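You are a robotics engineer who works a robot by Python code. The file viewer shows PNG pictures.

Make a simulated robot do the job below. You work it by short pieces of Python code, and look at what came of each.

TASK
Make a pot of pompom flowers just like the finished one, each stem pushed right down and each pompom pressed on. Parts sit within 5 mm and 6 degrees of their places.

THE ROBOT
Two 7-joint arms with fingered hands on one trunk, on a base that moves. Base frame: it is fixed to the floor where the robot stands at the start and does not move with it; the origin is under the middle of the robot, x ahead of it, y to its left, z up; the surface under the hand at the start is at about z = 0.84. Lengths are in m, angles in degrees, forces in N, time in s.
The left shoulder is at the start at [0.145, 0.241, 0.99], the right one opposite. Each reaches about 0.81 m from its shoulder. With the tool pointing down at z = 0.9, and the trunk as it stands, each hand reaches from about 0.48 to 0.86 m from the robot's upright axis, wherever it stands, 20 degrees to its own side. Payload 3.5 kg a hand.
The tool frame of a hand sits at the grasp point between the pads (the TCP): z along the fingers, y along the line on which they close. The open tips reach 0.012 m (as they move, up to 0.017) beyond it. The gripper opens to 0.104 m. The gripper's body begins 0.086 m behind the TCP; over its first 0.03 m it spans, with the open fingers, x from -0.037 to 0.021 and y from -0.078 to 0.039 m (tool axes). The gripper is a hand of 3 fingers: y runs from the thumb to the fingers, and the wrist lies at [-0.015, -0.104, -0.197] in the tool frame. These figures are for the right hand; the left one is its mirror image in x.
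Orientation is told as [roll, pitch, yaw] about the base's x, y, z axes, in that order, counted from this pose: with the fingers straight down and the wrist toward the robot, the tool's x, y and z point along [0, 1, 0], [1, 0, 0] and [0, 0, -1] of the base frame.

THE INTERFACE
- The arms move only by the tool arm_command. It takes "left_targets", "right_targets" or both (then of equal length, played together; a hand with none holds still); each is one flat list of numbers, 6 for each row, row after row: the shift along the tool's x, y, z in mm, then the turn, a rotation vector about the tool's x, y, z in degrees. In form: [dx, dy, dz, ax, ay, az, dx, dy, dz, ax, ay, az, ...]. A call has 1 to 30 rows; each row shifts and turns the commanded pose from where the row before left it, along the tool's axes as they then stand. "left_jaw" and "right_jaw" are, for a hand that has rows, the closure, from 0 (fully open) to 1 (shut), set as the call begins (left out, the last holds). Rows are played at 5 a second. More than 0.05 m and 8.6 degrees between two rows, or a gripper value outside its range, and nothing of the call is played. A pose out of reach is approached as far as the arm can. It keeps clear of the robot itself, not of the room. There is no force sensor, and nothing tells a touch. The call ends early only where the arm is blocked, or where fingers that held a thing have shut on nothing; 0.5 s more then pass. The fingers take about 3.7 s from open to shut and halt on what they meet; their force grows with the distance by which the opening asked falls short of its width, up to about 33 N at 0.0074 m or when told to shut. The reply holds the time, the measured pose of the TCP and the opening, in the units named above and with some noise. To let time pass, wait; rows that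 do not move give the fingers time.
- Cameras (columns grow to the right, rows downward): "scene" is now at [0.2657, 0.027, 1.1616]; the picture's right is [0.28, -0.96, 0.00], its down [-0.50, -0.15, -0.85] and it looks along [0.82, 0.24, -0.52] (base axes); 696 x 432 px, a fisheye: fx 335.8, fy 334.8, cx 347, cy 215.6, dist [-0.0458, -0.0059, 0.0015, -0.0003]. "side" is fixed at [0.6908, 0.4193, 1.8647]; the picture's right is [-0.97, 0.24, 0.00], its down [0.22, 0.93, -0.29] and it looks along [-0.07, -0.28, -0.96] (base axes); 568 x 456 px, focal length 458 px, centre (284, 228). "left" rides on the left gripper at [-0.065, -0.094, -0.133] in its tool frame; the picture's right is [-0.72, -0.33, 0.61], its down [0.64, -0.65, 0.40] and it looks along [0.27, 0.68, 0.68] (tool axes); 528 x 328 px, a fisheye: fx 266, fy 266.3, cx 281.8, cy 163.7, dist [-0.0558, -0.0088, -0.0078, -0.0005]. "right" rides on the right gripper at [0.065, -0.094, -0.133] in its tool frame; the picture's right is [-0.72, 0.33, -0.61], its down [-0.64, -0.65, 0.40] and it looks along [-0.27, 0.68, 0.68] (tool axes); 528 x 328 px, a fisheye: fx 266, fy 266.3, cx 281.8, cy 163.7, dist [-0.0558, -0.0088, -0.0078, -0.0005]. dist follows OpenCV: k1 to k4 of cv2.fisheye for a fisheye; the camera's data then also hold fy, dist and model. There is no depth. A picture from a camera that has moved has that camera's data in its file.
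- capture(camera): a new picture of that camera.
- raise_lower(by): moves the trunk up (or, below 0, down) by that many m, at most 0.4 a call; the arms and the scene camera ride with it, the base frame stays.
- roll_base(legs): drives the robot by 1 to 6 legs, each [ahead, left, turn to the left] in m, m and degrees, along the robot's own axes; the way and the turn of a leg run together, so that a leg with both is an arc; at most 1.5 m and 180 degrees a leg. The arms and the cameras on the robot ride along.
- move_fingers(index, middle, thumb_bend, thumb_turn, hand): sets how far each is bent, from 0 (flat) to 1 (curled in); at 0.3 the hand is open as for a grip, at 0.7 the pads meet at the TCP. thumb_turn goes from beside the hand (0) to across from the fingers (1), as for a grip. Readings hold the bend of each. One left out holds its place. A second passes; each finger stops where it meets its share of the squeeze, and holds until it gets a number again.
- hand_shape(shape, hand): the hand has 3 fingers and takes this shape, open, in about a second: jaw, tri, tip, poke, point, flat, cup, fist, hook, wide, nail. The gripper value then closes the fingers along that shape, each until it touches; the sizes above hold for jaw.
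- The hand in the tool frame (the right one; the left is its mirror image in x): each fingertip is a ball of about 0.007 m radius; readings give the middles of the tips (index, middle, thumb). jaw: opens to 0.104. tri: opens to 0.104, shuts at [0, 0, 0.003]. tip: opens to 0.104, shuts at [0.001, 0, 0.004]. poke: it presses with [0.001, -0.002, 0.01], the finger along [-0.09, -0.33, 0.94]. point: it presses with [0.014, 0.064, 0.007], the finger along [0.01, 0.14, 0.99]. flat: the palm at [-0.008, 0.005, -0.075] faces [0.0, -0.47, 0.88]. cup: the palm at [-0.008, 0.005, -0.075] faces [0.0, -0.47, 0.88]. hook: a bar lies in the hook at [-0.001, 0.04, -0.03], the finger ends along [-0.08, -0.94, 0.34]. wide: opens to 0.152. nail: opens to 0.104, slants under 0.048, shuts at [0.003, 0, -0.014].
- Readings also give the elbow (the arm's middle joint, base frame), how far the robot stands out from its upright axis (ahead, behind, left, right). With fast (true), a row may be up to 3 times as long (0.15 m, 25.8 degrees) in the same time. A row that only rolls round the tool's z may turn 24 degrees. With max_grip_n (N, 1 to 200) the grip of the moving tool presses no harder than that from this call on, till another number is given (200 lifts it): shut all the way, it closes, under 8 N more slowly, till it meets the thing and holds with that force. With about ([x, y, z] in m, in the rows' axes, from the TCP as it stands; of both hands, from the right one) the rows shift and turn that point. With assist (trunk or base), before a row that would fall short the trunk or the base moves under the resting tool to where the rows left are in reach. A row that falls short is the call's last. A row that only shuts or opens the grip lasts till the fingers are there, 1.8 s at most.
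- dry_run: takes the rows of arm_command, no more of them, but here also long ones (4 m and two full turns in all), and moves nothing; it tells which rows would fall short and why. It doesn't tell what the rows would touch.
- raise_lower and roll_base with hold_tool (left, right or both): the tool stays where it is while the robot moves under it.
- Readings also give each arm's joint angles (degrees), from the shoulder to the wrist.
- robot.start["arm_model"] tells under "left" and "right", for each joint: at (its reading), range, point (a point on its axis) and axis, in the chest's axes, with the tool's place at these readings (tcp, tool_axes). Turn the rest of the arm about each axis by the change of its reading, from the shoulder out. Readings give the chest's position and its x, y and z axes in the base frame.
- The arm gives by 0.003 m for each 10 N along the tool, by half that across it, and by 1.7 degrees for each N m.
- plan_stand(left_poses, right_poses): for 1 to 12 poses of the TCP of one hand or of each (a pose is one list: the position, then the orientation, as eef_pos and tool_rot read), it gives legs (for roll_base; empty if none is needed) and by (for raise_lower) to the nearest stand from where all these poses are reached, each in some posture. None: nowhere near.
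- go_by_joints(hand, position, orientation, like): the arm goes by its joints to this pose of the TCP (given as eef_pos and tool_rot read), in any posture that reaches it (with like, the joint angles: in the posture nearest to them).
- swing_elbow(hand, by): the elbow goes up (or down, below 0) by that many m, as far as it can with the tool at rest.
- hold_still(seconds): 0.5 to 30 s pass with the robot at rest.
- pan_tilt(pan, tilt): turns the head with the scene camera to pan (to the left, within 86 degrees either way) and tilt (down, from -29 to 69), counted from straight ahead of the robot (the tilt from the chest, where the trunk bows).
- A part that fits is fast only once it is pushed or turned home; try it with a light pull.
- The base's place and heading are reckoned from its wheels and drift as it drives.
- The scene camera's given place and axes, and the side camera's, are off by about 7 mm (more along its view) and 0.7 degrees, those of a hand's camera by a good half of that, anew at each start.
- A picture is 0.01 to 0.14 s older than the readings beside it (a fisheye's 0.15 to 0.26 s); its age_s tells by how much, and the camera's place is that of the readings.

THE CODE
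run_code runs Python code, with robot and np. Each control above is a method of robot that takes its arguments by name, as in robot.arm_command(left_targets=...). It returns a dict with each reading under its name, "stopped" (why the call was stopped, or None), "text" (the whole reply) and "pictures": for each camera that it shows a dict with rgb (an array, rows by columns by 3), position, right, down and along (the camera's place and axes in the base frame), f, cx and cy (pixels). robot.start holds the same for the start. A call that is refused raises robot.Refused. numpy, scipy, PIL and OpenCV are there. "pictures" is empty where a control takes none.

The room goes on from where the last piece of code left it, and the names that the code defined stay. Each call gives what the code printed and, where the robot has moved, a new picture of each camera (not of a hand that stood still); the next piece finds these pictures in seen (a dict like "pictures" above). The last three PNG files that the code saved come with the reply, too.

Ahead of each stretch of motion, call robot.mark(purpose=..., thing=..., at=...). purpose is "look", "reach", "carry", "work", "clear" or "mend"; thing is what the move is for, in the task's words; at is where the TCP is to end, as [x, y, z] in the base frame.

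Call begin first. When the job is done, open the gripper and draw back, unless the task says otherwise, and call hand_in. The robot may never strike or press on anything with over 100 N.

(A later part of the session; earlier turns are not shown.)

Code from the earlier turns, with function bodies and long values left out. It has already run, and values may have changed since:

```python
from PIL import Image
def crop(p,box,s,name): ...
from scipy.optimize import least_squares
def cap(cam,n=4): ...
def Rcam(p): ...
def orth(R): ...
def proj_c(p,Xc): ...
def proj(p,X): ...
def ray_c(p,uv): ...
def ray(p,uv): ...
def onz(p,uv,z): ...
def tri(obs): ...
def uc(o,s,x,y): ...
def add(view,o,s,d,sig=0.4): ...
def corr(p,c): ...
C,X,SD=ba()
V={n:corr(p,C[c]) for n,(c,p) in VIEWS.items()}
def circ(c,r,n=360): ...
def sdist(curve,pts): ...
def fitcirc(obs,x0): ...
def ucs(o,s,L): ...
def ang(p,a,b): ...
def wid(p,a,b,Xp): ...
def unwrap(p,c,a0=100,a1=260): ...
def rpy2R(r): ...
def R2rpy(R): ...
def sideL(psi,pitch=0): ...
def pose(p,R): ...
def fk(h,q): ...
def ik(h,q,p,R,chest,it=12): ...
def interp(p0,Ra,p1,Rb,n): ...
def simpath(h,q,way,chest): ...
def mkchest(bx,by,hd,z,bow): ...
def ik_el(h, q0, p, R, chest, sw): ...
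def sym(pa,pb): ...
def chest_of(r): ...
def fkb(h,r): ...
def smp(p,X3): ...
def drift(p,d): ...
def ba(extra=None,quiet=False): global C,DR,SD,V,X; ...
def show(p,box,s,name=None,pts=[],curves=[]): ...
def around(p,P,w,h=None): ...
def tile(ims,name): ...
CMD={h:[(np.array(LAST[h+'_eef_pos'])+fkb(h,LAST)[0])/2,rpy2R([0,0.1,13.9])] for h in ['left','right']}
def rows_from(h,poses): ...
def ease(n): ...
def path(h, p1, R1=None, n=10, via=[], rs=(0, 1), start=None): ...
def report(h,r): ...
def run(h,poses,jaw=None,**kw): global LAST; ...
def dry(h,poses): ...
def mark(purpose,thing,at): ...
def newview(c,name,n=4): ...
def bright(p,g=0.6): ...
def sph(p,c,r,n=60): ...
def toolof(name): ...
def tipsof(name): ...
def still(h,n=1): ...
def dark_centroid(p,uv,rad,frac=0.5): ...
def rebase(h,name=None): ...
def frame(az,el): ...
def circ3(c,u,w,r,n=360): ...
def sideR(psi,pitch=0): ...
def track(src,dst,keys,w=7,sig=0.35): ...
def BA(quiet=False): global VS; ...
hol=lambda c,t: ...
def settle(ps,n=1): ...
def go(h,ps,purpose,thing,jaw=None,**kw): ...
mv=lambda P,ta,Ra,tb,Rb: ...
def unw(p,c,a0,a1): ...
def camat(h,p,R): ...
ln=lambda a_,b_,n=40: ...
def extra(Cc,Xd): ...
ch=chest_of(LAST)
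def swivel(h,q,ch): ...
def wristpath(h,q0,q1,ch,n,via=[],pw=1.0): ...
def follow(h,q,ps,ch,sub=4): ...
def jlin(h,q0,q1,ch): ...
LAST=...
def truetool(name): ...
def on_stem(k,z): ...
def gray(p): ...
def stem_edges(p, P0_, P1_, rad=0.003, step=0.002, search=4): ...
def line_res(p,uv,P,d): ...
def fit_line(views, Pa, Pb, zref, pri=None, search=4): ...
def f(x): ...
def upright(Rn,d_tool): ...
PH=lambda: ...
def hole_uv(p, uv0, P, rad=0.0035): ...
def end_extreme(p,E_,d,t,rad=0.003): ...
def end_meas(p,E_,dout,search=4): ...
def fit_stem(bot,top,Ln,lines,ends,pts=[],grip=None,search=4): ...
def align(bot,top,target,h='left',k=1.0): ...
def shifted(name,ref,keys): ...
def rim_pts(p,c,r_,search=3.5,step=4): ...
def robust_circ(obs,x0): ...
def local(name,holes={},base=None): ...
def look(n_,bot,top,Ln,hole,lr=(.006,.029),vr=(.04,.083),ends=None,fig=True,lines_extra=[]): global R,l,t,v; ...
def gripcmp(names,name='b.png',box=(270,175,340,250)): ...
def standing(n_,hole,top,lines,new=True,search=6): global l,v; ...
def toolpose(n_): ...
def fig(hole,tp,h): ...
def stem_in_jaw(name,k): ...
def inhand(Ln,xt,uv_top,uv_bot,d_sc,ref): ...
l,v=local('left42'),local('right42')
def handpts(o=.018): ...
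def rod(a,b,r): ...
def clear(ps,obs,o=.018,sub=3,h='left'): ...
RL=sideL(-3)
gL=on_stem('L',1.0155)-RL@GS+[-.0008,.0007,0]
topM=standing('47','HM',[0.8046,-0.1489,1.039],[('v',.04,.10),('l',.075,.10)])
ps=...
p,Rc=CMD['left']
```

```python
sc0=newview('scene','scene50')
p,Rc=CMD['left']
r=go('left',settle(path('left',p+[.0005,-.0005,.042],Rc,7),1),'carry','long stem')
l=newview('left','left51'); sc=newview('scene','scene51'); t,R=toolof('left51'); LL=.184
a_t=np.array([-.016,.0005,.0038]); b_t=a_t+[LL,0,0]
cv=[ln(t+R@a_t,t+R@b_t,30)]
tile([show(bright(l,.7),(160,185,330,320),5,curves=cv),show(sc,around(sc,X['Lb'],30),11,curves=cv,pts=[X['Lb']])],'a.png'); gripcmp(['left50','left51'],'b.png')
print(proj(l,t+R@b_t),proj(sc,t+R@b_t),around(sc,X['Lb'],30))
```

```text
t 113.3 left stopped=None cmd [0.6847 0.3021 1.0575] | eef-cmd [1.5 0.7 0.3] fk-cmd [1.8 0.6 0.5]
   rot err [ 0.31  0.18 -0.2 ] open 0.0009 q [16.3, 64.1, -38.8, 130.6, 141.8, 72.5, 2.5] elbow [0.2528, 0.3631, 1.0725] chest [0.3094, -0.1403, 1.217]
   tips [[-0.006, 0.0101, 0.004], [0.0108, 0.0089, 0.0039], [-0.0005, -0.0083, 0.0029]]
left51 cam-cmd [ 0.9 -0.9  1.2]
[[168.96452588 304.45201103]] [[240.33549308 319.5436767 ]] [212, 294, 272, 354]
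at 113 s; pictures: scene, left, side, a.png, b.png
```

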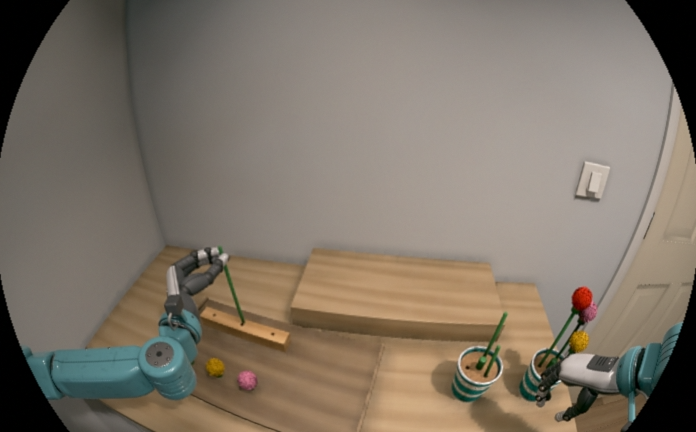

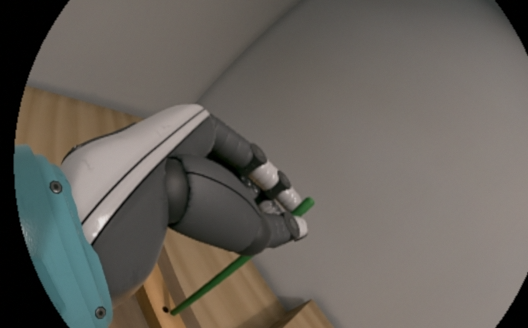

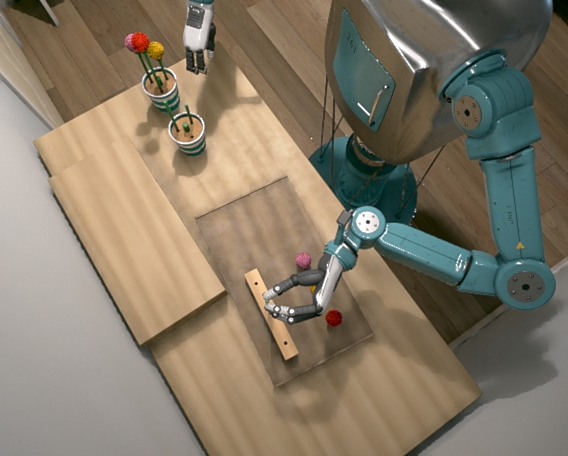

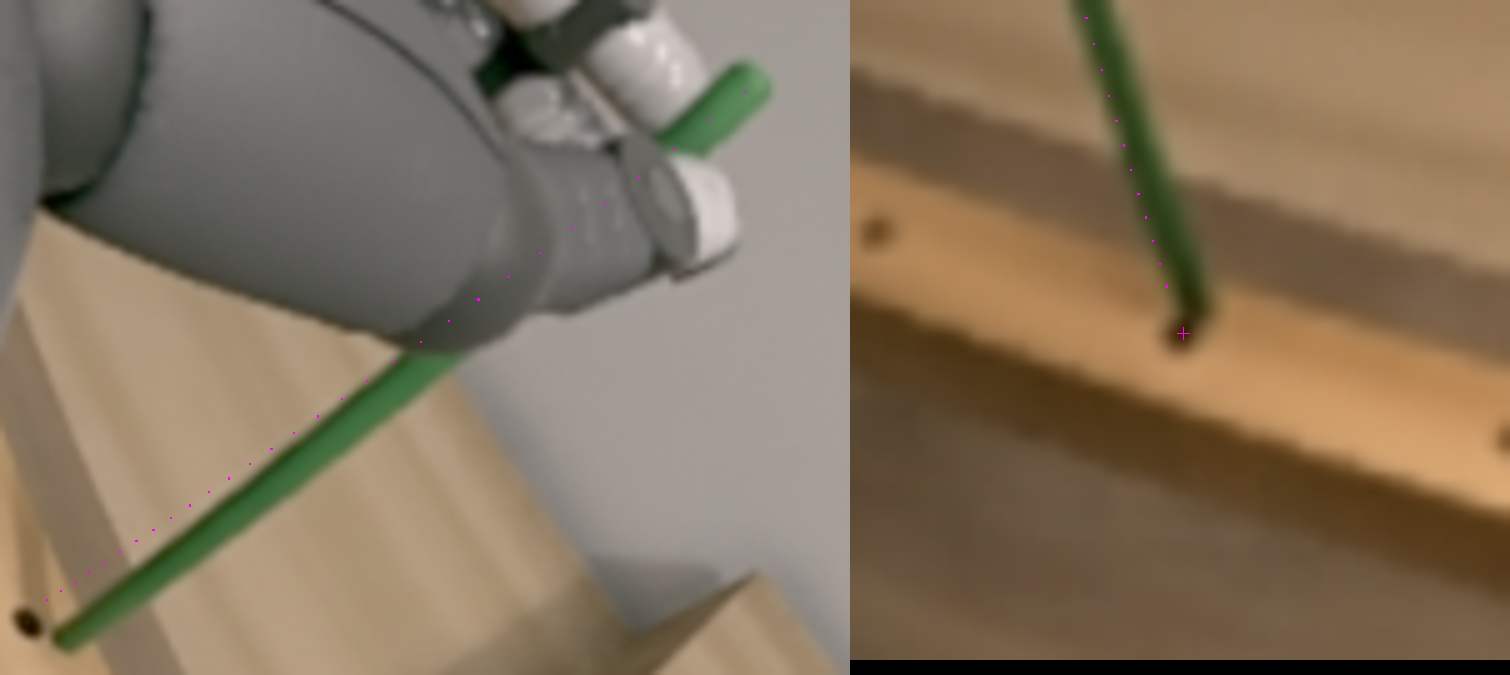

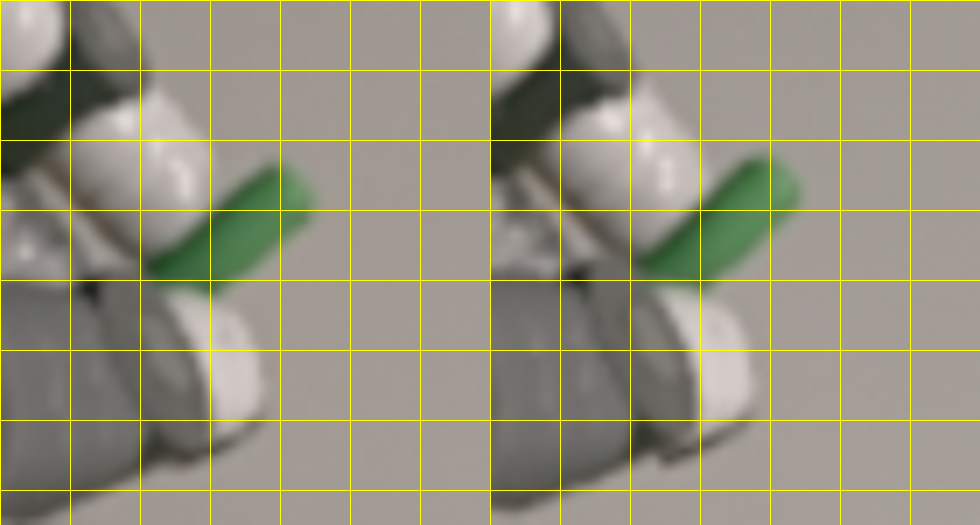

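```python
def f(x):
    return np.r_[(proj(l,x[:3])[0]-[310.5,200.1])/.3,(proj(l,x[3:])[0]-[172.3,312.4])/.3,(proj(sc,x[3:])[0]-proj(sc,X['Lb'])[0]-[1.3,-2.4])/.4,(R.T@(x[:3]-t)-[-.016,0.0018,0.004])/.0008,(np.linalg.norm(x[:3]-x[3:])-LL+.001)/.001]
so=least_squares(f,np.r_[t+[0,0,.016],t-[0,0,LL-.016]],x_scale=.001); a_t,b_t=(so.x.reshape(2,3)-t)@R; print(a_t,b_t,np.linalg.norm(a_t-b_t),so.fun.round(1))
R1=upright(sideL(-50),a_t-b_t); p1=X['HL']+[0,0,.016]-R1@b_t; p,Rc=CMD['left']
ps=settle(path('left',p1,R1,24,via=[p+[0,0,.05],[.72,.10,1.15],p1+[0,0.0,.06],p1+[0,0,.04]],rs=(.05,.85)),1)
print(np.array([a+b@b_t for a,b in ps]).round(3)); print(p1,R2rpy(R1))
topS=np.array([.767,-.155,1.004]); OB=np.r_[rod(X['HM'],topM,.003),rod(X['HS'],topS,.003)]
print(clear(ps+[(p1-[0,0,.044],R1)],OB,o=.009)); dry('left',ps)
print(follow('left',np.array(LAST['left_joint angles']),ps[2::3],ch).round(0))
```

```text
[-0.01763727  0.00185679  0.00447988] [ 0.16476396 -0.00977628  0.00388053] 0.18277280249928965 [-0.4  0.2 -0.7  0.1  1.  -1.4 -2.   0.1  0.6 -0.2]
[[ 0.688  0.291  0.899]
 [ 0.689  0.286  0.907]
 [ 0.691  0.276  0.915]
 [ 0.693  0.264  0.923]
 [ 0.696  0.248  0.93 ]
 [ 0.7    0.229  0.937]
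 [ 0.704  0.208  0.944]
 [ 0.708  0.186  0.95 ]
 [ 0.713  0.161  0.955]
 [ 0.719  0.135  0.961]
 [ 0.724  0.109  0.965]
 [ 0.73   0.082  0.969]
 [ 0.736  0.055  0.972]
 [ 0.742  0.028  0.975]
 [ 0.748  0.002  0.976]
 [ 0.754 -0.023  0.977]
 [ 0.759 -0.046  0.977]
 [ 0.765 -0.068  0.976]
 [ 0.769 -0.087  0.973]
 [ 0.773 -0.104  0.968]
 [ 0.776 -0.117  0.961]
 [ 0.778 -0.124  0.95 ]
 [ 0.778 -0.125  0.941]
 [ 0.778 -0.125  0.934]
 [ 0.778 -0.125  0.934]]
[ 0.77460811 -0.12195615  1.09926703] [-90.18826512  -3.64921422  40.00599741]
[420 416 408 398 384 369 351 332 312 291 270 247 223 200 178 157 137 119 103  90  76  64  55  50  50  24]
every row is in reach
left fingertips at the last pose, as now bent (base frame): [[0.784, -0.119, 1.106], [0.784, -0.119, 1.089], [0.77, -0.13, 1.099]]
[[ 19.  63. -38. 135. 145.  75.  -3.   0.  26.  36. 107.]
 [ 24.  60. -40. 139. 148.  74.  -9.   0.  28.  36. 106.]
 [ 30.  52. -45. 141. 150.  72. -18.   0.  31.  34. 104.]
 [ 37.  43. -51. 140. 153.  70. -26.   0.  36.  31. 102.]
 [ 43.  33. -57. 135. 156.  66. -31.   0.  40.  28. 101.]
 [ 48.  25. -61. 127. 159.  60. -33.   0.  44.  24. 101.]
 [ 48.  16. -65. 120. 154.  59. -32.   0.  45.  20. 100.]
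 [ 45.  15. -66. 117. 149.  56. -29.   0.  44.  20.  99.]]
at 113 s; pictures: scene, side
```

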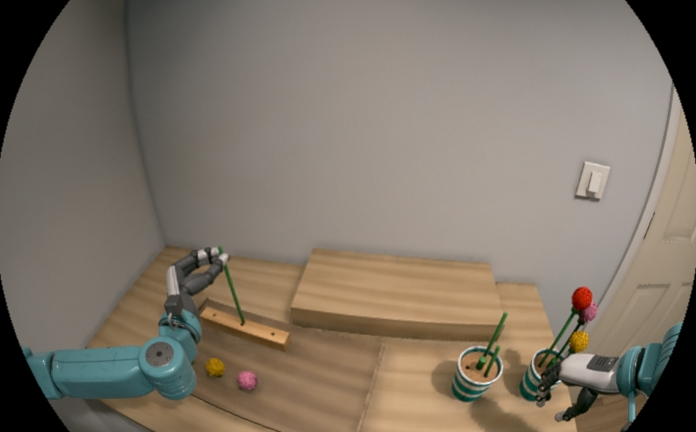

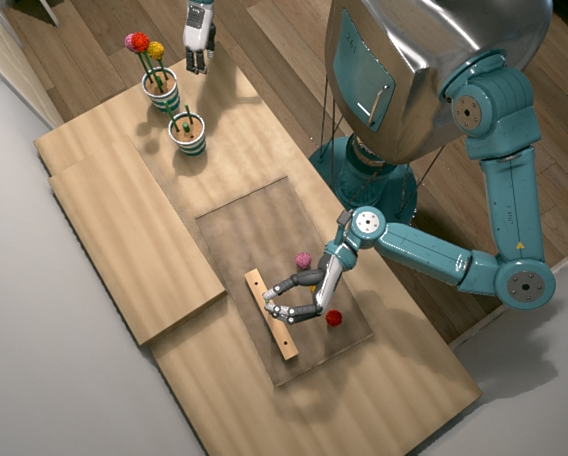

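```python
ps=settle(path('left',p1,R1,24,via=[p+[0,0,.045],[.74,.10,1.125],p1+[0,0.0,.045],p1+[0,0,.035]],rs=(.05,.85)),1)
print(np.array([a+b@b_t for a,b in ps])[-10:].round(3))
r=go('left',ps,'carry','long stem')
bot,top=look('52',p1+R1@b_t,p1+R1@a_t,LL,'HL',lr=(.006,.06),vr=(.03,.12),ends=[('l',-1),('v',-1),('l',1)])
gripcmp(['left51','left52'],'b.png')
tile([Image.fromarray(V['left52']['rgb']).resize((924,574)),Image.fromarray(V['right52']['rgb']).resize((924,574))],'c.png')
```

```text
[[ 0.758 -0.019  0.964]
 [ 0.763 -0.042  0.965]
 [ 0.767 -0.063  0.965]
 [ 0.771 -0.083  0.964]
 [ 0.774 -0.1    0.962]
 [ 0.776 -0.114  0.958]
 [ 0.778 -0.123  0.95 ]
 [ 0.778 -0.125  0.941]
 [ 0.778 -0.125  0.934]
 [ 0.778 -0.125  0.934]]
t 118.4 left stopped=None cmd [ 0.7746 -0.122   1.0993] | eef-cmd [-1.1 -0.   2.6] fk-cmd [-1.  -1.1  2. ]
   rot err [-0.05 -0.11 -0.41] open 0.0002 q [44.7, 15.3, -65.9, 116.6, 148.7, 55.2, -29.5] elbow [0.4422, 0.1964, 0.9842] chest [0.3092, -0.1402, 1.2174]
   tips [[-0.006, 0.0101, 0.004], [0.0108, 0.0089, 0.0039], [-0.0004, -0.0078, 0.0046]]
left52 cam-cmd [-1.  -0.6  0.9]
right52 cam-cmd [-0.8  0.7  1.3]
  left52 shift [ 1.5 -0.3  4.6] 46 rms 0.11
  right52 shift [ 0.3 -0.5  0.1] 82 rms 0.18
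  lines [(22, 0.02, 0.08), (60, -0.02, 0.11)] ends [2.  1.3 0.9] pts []
  bot [ 0.7776 -0.1284  0.9347] top [ 0.7787 -0.128   1.1187] tilt [0.36 0.12]
bot-hole [-0.4 -3.5 16.5] in hand [ 0.1698 -0.0111  0.004 ] [-0.0137  0.0015  0.0054] hand-cmd [ 0.3 -2.3  5.6]
at 118 s; pictures: scene, left, side, a.png, b.png, c.png
```

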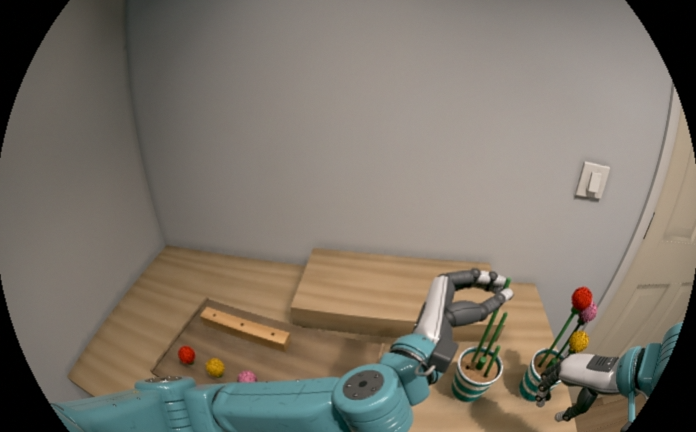

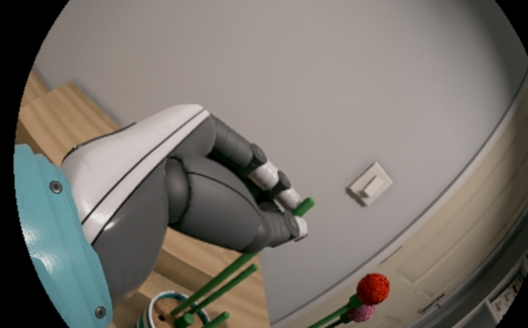

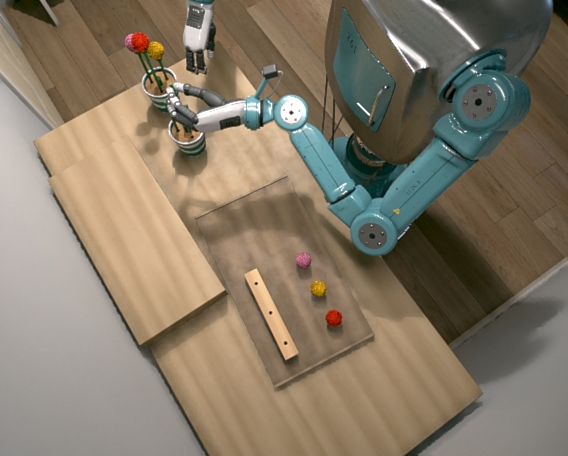

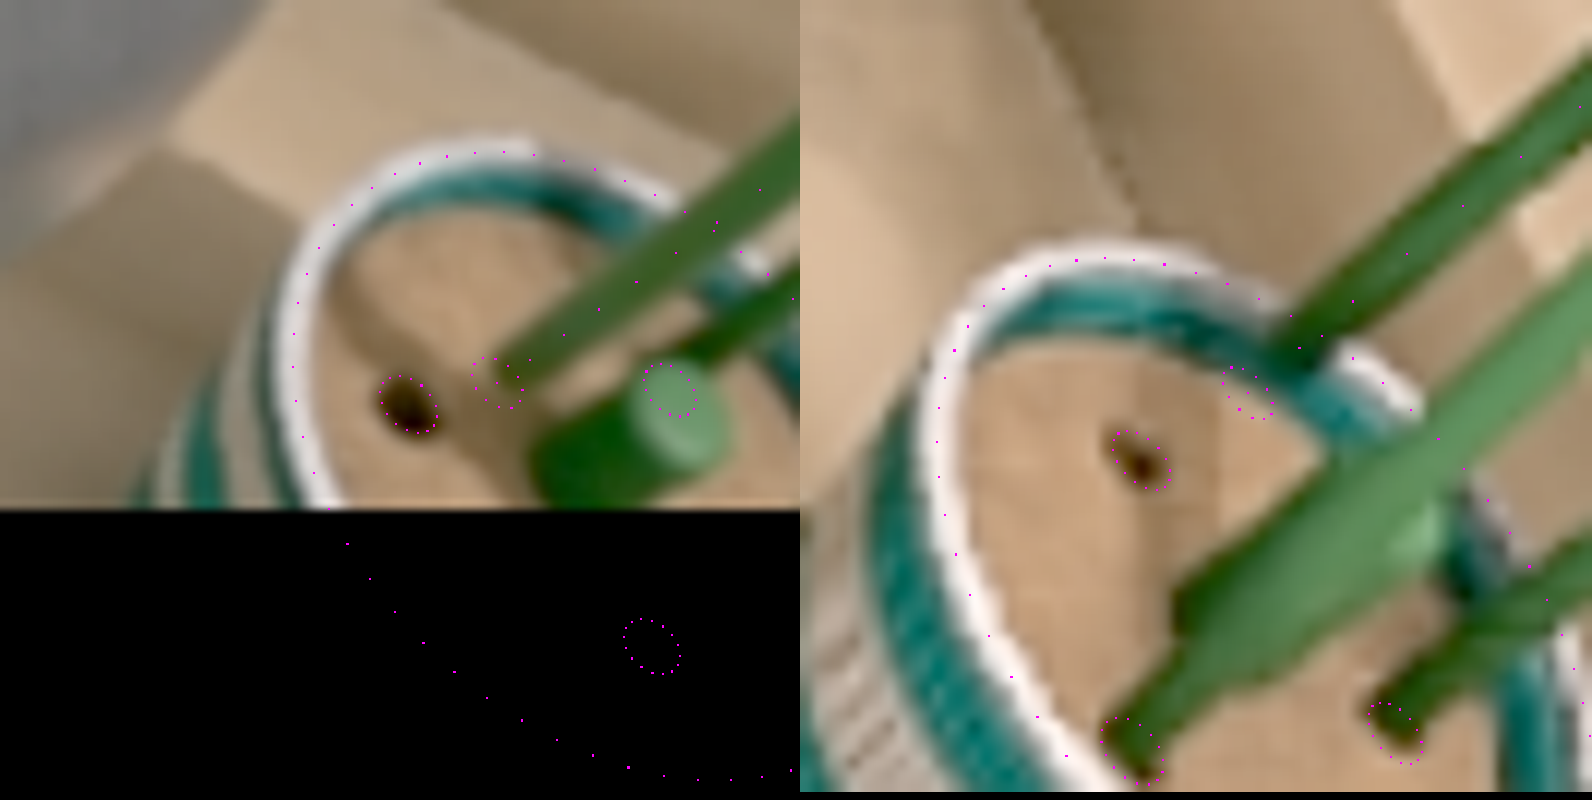

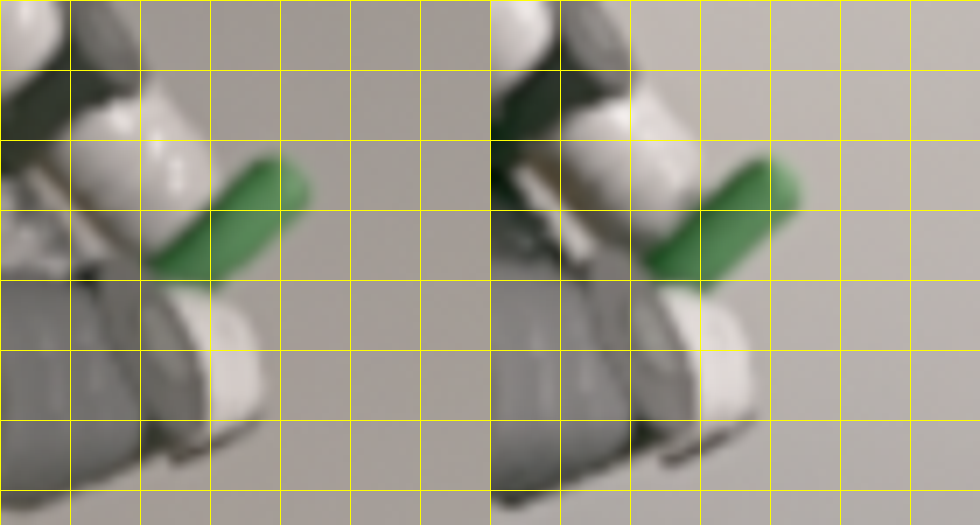

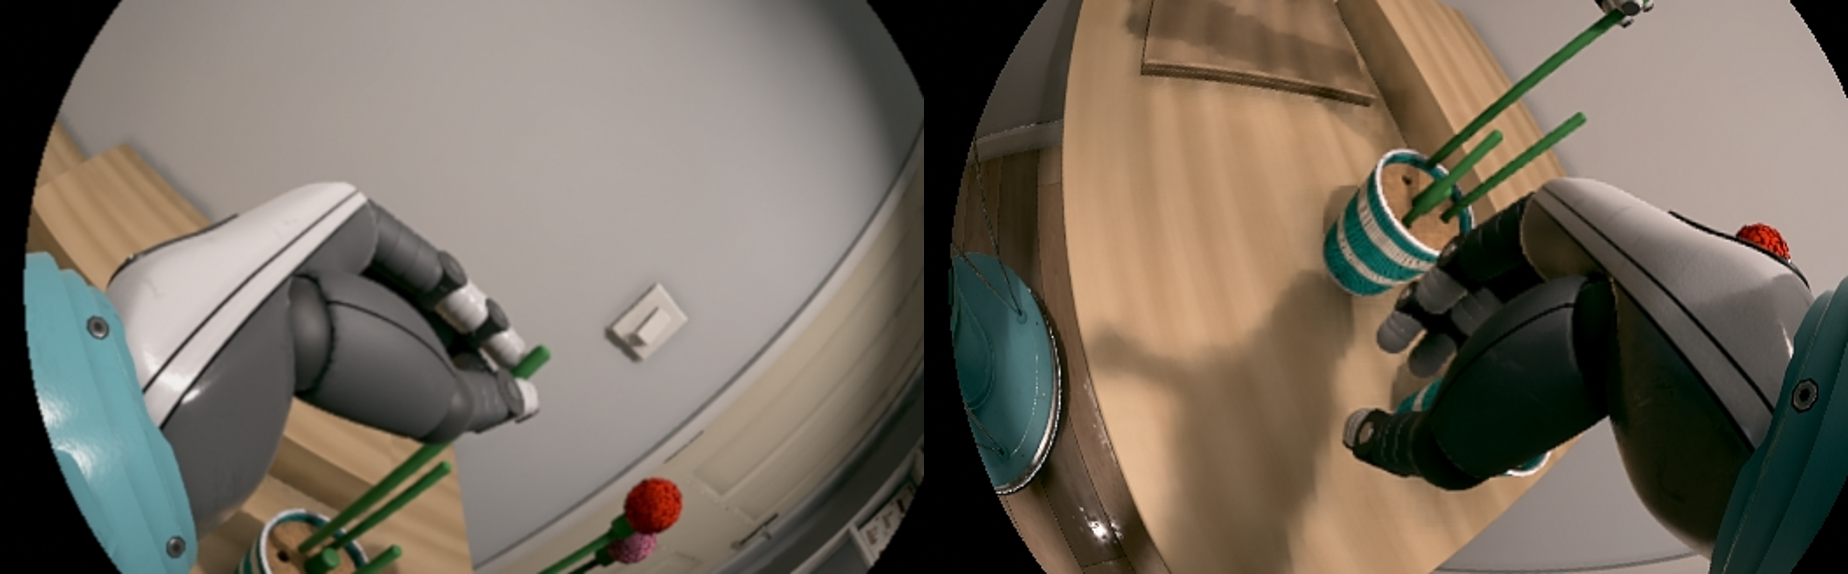

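```python
p,Rc=CMD['left']; dlt=np.array([.0003,.0030,-.015])
r=go('left',settle(path('left',p+dlt,Rc,4,via=[p+dlt*[1,1,.4]]),1),'carry','long stem')
bot,top=look('53',bot+dlt+[0,0,.005],top+dlt+[0,0,.005],LL,'HL',lr=(.008,.06),vr=(.03,.12),ends=[('v',-1)])
```

```text
t 119.6 left stopped=None cmd [ 0.7749 -0.119   1.0843] | eef-cmd [ 0.2 -1.4  1.1] fk-cmd [0.7 0.2 1.4]
   rot err [-0.05 -0.11 -0.31] open 0.0006 q [43.0, 16.1, -66.0, 115.0, 146.1, 52.8, -27.6] elbow [0.4353, 0.1988, 0.9811] chest [0.3092, -0.1402, 1.2174]
   tips [[-0.006, 0.0101, 0.004], [0.0108, 0.0089, 0.0039], [0.0005, -0.0074, 0.0034]]
left53 cam-cmd [ 0.2 -0.2  0.4]
right53 cam-cmd [-0.8  0.6  1.3]
  left53 shift [ 0.2 -1.2  0.7] 50 rms 0.11
  right53 shift [ 0.3 -0.5  0. ] 81 rms 0.13
  lines [(22, -0.01, 0.18), (60, 0.0, 0.07)] ends [-0.1] pts []
  bot [ 0.7788 -0.1243  0.9227] top [ 0.779  -0.126   1.1067] tilt [ 0.07 -0.52]
bot-hole [0.8 0.5 4.4] in hand [ 0.163  -0.0101  0.0036] [-0.0207  0.0012  0.006 ] hand-cmd [ 0.4 -2.3  1.7]
at 120 s; pictures: scene, left, side, a.png
```

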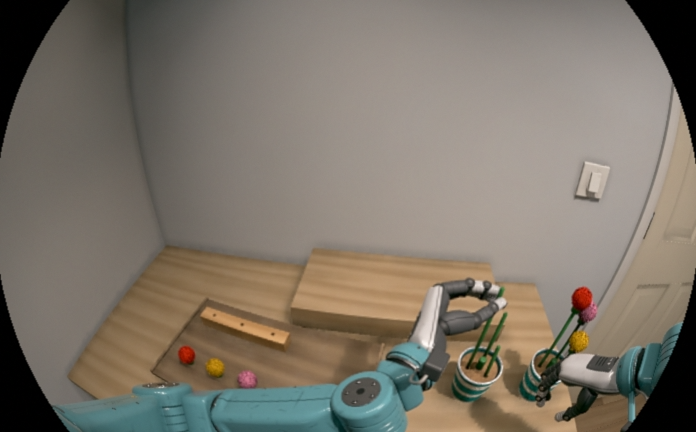

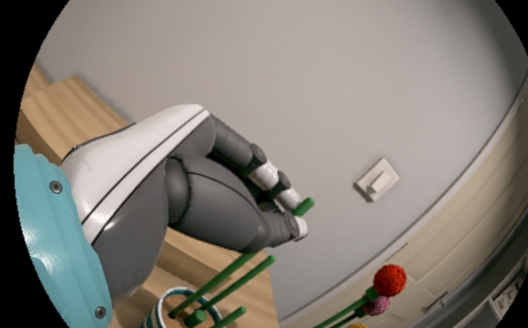

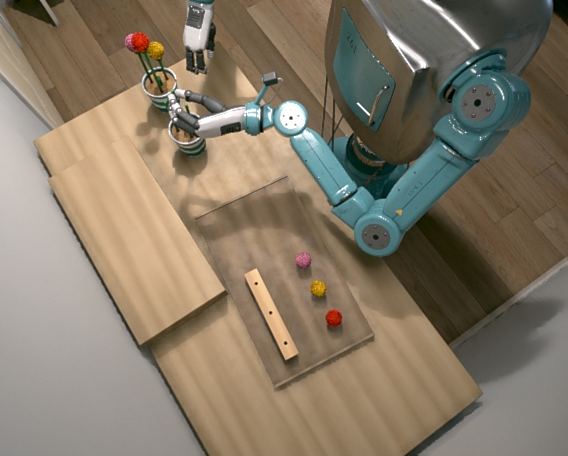

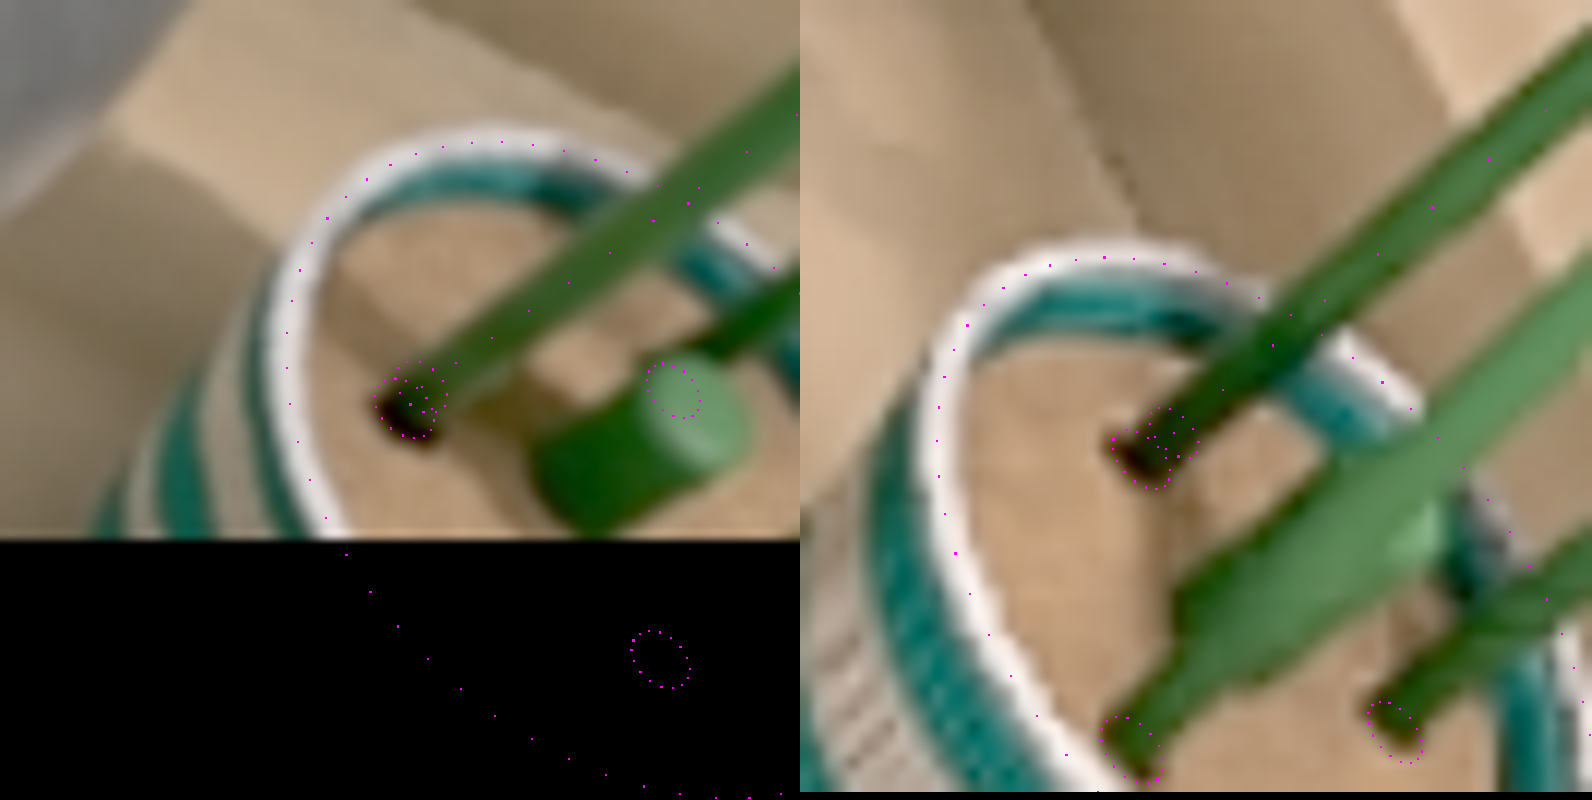

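```python
p,Rc=CMD['left']; dlt=np.array([-.0011,-.0005,-.0085])
r=go('left',settle(path('left',p+dlt,Rc,4,via=[p+dlt*[1,1,.2]]),1),'carry','long stem')
bot,top=look('54',bot+dlt,top+dlt,LL,'HL',lr=(.012,.06),vr=(.04,.13),ends=[('l',1)])
gripcmp(['left53','left54'],'b.png')
```

```text
t 120.6 left stopped=None cmd [ 0.7738 -0.1195  1.0758] | eef-cmd [ 1.1 -0.5  0.5] fk-cmd [ 0.2 -0.7  1.2]
   rot err [-0.12 -0.03 -0.41] open 0.0014 q [41.9, 16.1, -66.3, 114.3, 144.5, 51.9, -26.5] elbow [0.4289, 0.1976, 0.9797] chest [0.3093, -0.1403, 1.2173]
   tips [[-0.006, 0.0078, 0.0033], [0.0101, 0.0064, 0.0036], [-0.0005, -0.0033, 0.0023]]
left54 cam-cmd [-0.4 -0.8  0.8]
right54 cam-cmd [-0.7  0.6  1.3]
  left54 shift [ 0.7 -0.2  1. ] 51 rms 0.22
  right54 shift [ 0.1 -0.5  0.1] 80 rms 0.15
  lines [(8, -0.05, 0.25), None] ends [0.] pts []
  bot [ 0.7473 -0.1145  0.9188] top [ 0.7764 -0.147   1.0976] tilt [  9.05 -10.1 ]
bot-hole [-30.7  10.4   0.6] in hand [ 0.1577 -0.026  -0.0235] [-0.0204 -0.0129  0.0211] hand-cmd [ 0.1 -2.3  2.2]
at 121 s; pictures: scene, left, side, a.png, b.png
```

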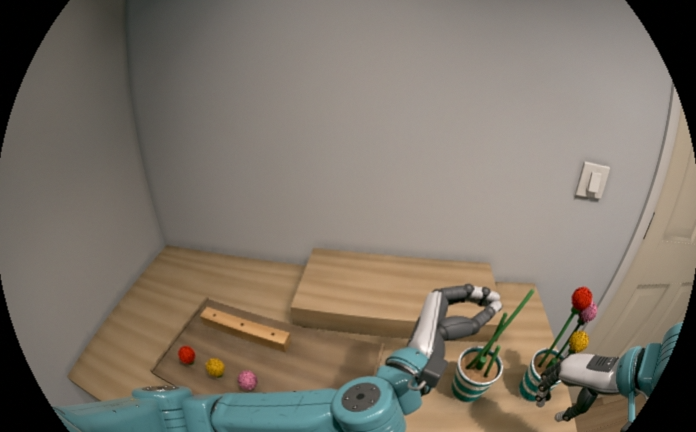

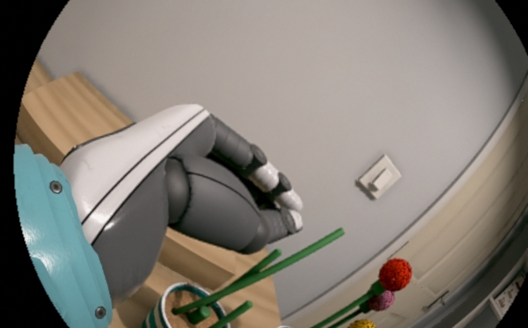

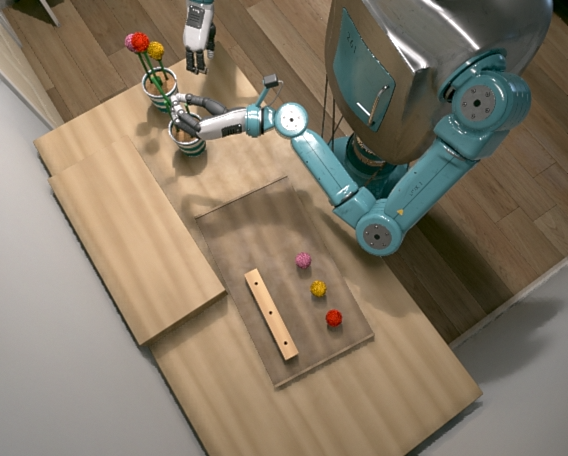

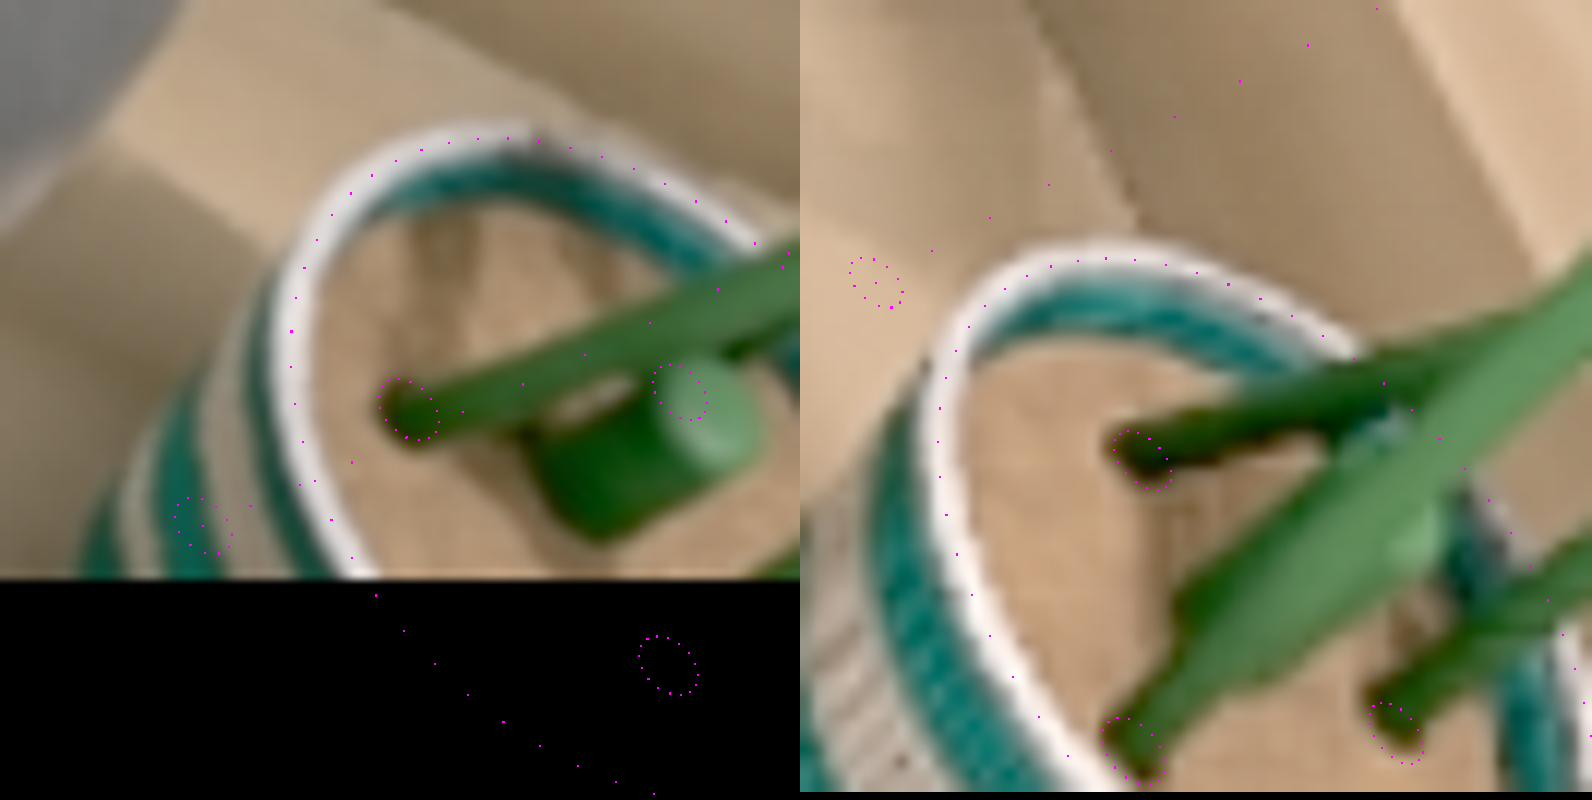

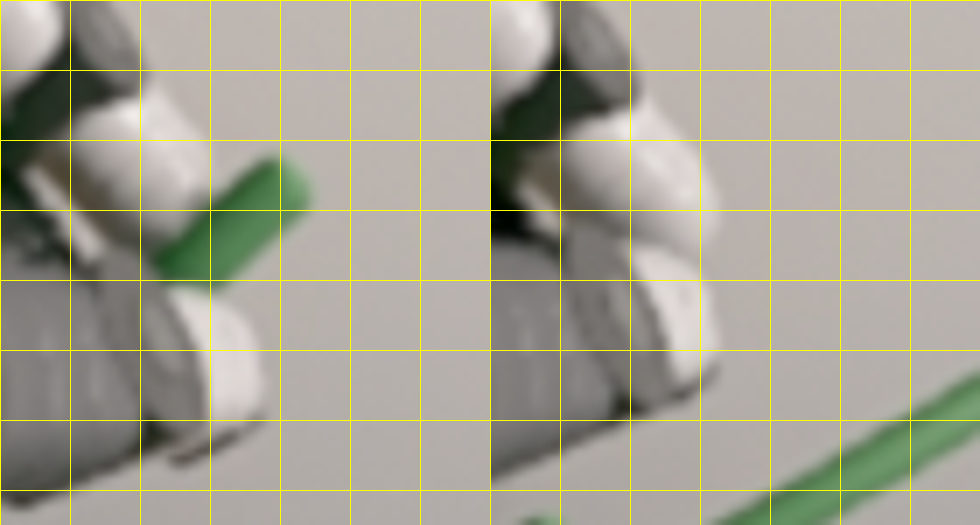

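```python
s=newview('side','side54'); sc=newview('scene','scene54')
tile([Image.fromarray(V['left54']['rgb']).resize((1056,656),Image.BICUBIC),Image.fromarray(V['right54']['rgb']).resize((1056,656),Image.BICUBIC)],'c.png')
tile([show(s,(120,20,240,170),6),show(sc,(420,270,620,420),5)],'b.png')
```

```text
at 121 s; pictures: b.png
```

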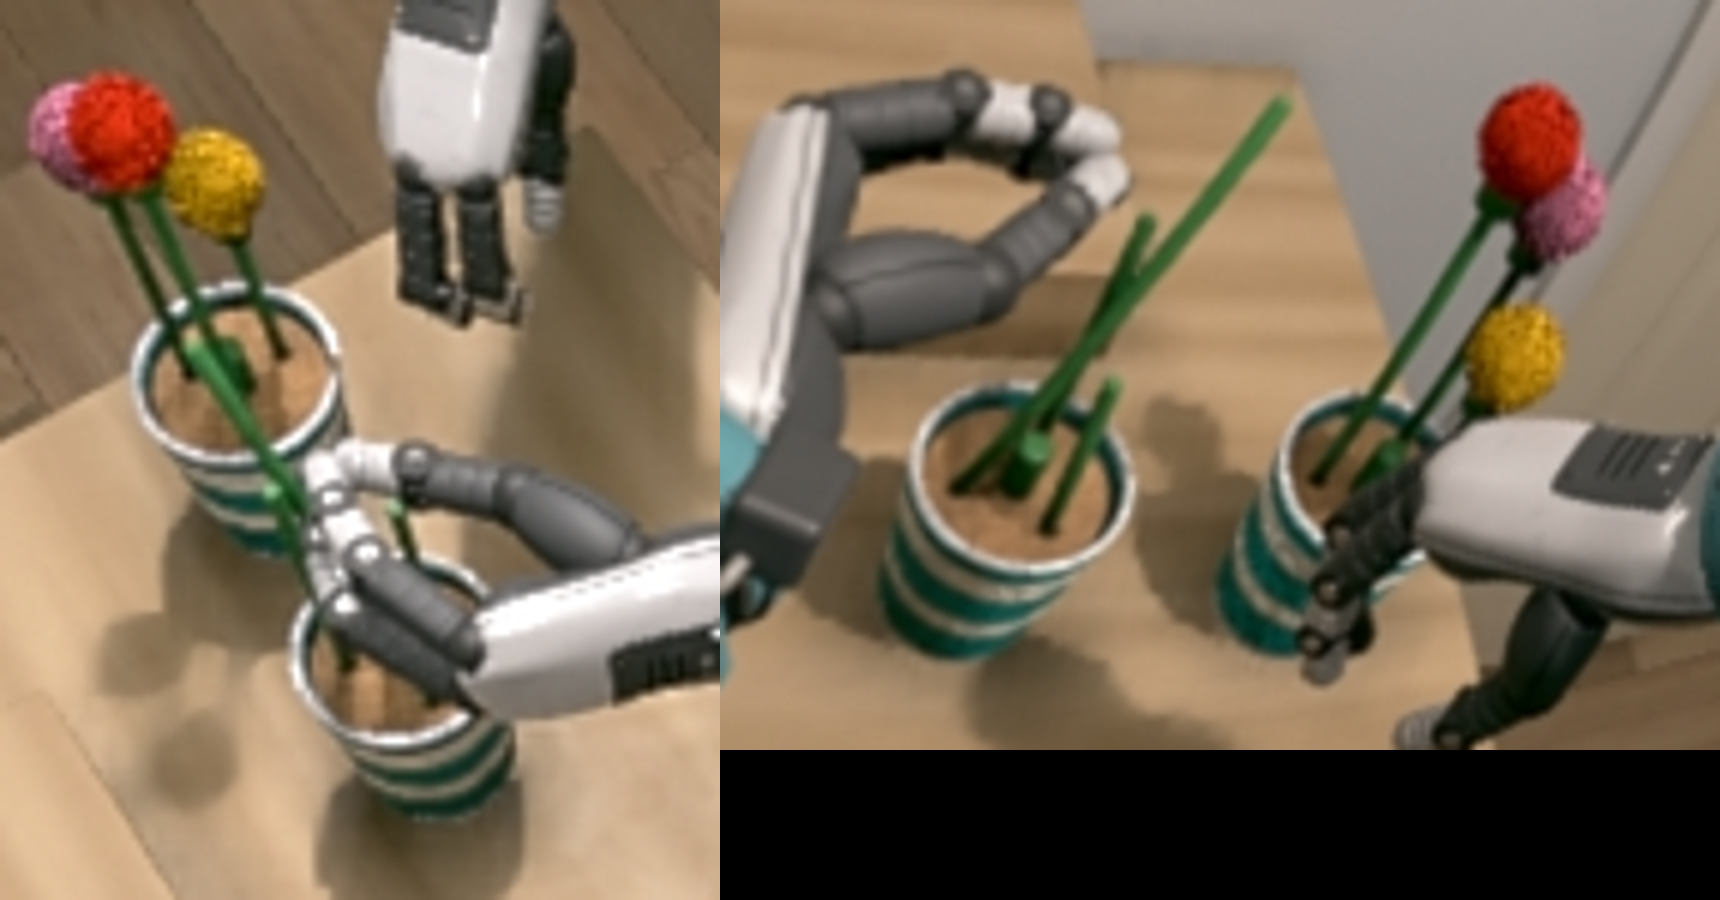

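```python
def f(x): return np.r_[proj(l,x)[0]-[341.5,231.5],proj(s,x)[0]-[120+195/6-.5,20+345/6-.5],proj(sc,x)[0]-[420+(1282-720)/5-.5,270+102/5-.5]]
so=least_squares(f,[.81,-.18,1.08],x_scale=.001); print(so.x,so.fun.round(1))
topL=standing('54','HL',so.x,[('v',.005,.04),('v',.07,.10),('l',.005,.045),('l',.12,.16)],new=False)
topM=standing('54','HM',topM,[('v',.03,.10),('l',.003,.012)],new=False)
topS=standing('54','HS',topS,[('v',.005,.025),('l',.005,.03)],new=False)
cv=[ln(X['HL'],topL,30),ln(X['HM'],topM,20),ln(X['HS'],topS,20)]
tile([show(l,(150,190,370,328),4,curves=cv),show(v,(240,20,460,160),4,curves=cv)],'a.png')
```

```text
[ 0.81535141 -0.17359348  1.08635929] [ 0.1 -0.7 -0.2  0.4  0.6  1.2]
  left54 shift [ 0.7 -0.2  1. ] 51 rms 0.22
  right54 shift [ 0.1 -0.5  0.1] 80 rms 0.15
top [ 0.8166 -0.1742  1.087 ] length over plug 180.2 tilt [ 13.6 -16.4] foot [-1.5 -0.9  0. ] [-0.3  0.4] [23, 1, 26, 7]
  left54 shift [ 0.7 -0.2  1. ] 51 rms 0.22
  right54 shift [ 0.1 -0.5  0.1] 80 rms 0.15
top [ 0.8052 -0.1474  1.0388] length over plug 120.6 tilt [0.1 0.1] foot [-0.8  1.1  0. ] [-0.1  0.1] [29, 5]
  left54 shift [ 0.7 -0.2  1. ] 51 rms 0.22
  right54 shift [ 0.1 -0.5  0.1] 80 rms 0.15
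top [ 0.7687 -0.1551  1.0036] length over plug 85.8 tilt [-1.8  3.9] foot [0.1 0.1 0. ] [ 0.4 -0.3] [1, 16]
at 121 s; pictures: a.png
```

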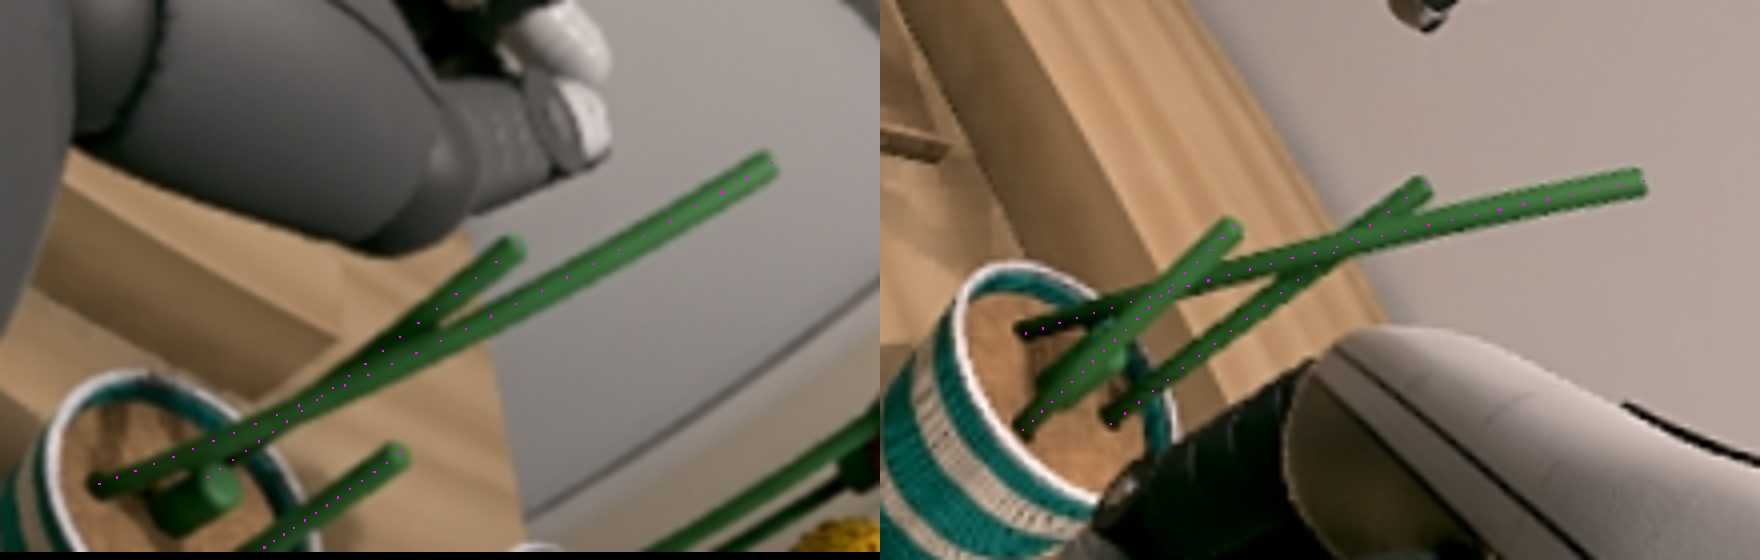

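```python
bL=X['HL']+[-.0015,-.0009,0]; atz=lambda z: bL+(topL-bL)*(z-bL[2])/(topL[2]-bL[2])
off=t-CMD['left'][0]; print(off, (atz(t[2])-t)@R)
R1=sideL(-50); pc_=atz(1.069)+R1[:,2]*.015-off
ps=settle(path('left',pc_,R1,10),1)
print(pc_,clear(ps,rod(X['HM'],topM,.003),o=.021),clear(ps,rod(bL,topL,.003),o=.021))
r=go('left',ps,'mend','long stem',jaw=0.74)
newview('left','left55'); newview('right','right55'); s=newview('side','side55'); sc=newview('scene','scene55'); v=local('right55')
cv=[ln(bL,topL,30)]
tile([show(V['left55'],(150,140,370,328),4),show(v,(240,0,460,160),4,curves=cv)],'a.png'); tile([show(s,(120,20,240,170),6),show(sc,(420,270,620,420),5)],'b.png')
```

```text
[ 0.00014028 -0.00232082  0.0021602 ] [ 0.00035576 -0.00058745  0.06422814]
[ 0.82183119 -0.17823623  1.0668398 ] [35 30 25 19 16 15 15 15 15 15 15] [45 40 33 25 18 12  9  8 10 12 13]
t 123.0 left stopped=None cmd [ 0.8218 -0.1782  1.0668] | eef-cmd [ 1.2 -0.2  1.1] fk-cmd [-0.6 -1.6  0.3]
   rot err [ 0.03  0.28 -0.4 ] open 0.0266 q [46.1, 3.0, -67.0, 97.4, 145.1, 50.2, -23.9] elbow [0.4679, 0.1342, 0.9903] chest [0.3086, -0.1417, 1.2179]
   tips [[-0.0063, 0.0199, 0.0042], [0.011, 0.021, 0.0034], [0.0, -0.0206, 0.0029]]
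left55 cam-cmd [-0.3  1.6  2.8]
right55 cam-cmd [-0.8  0.5  1.4]
  right55 shift [ 0.3 -0.4 -0.3] 75 rms 0.26
at 123 s; pictures: scene, left, side, a.png, b.png
```

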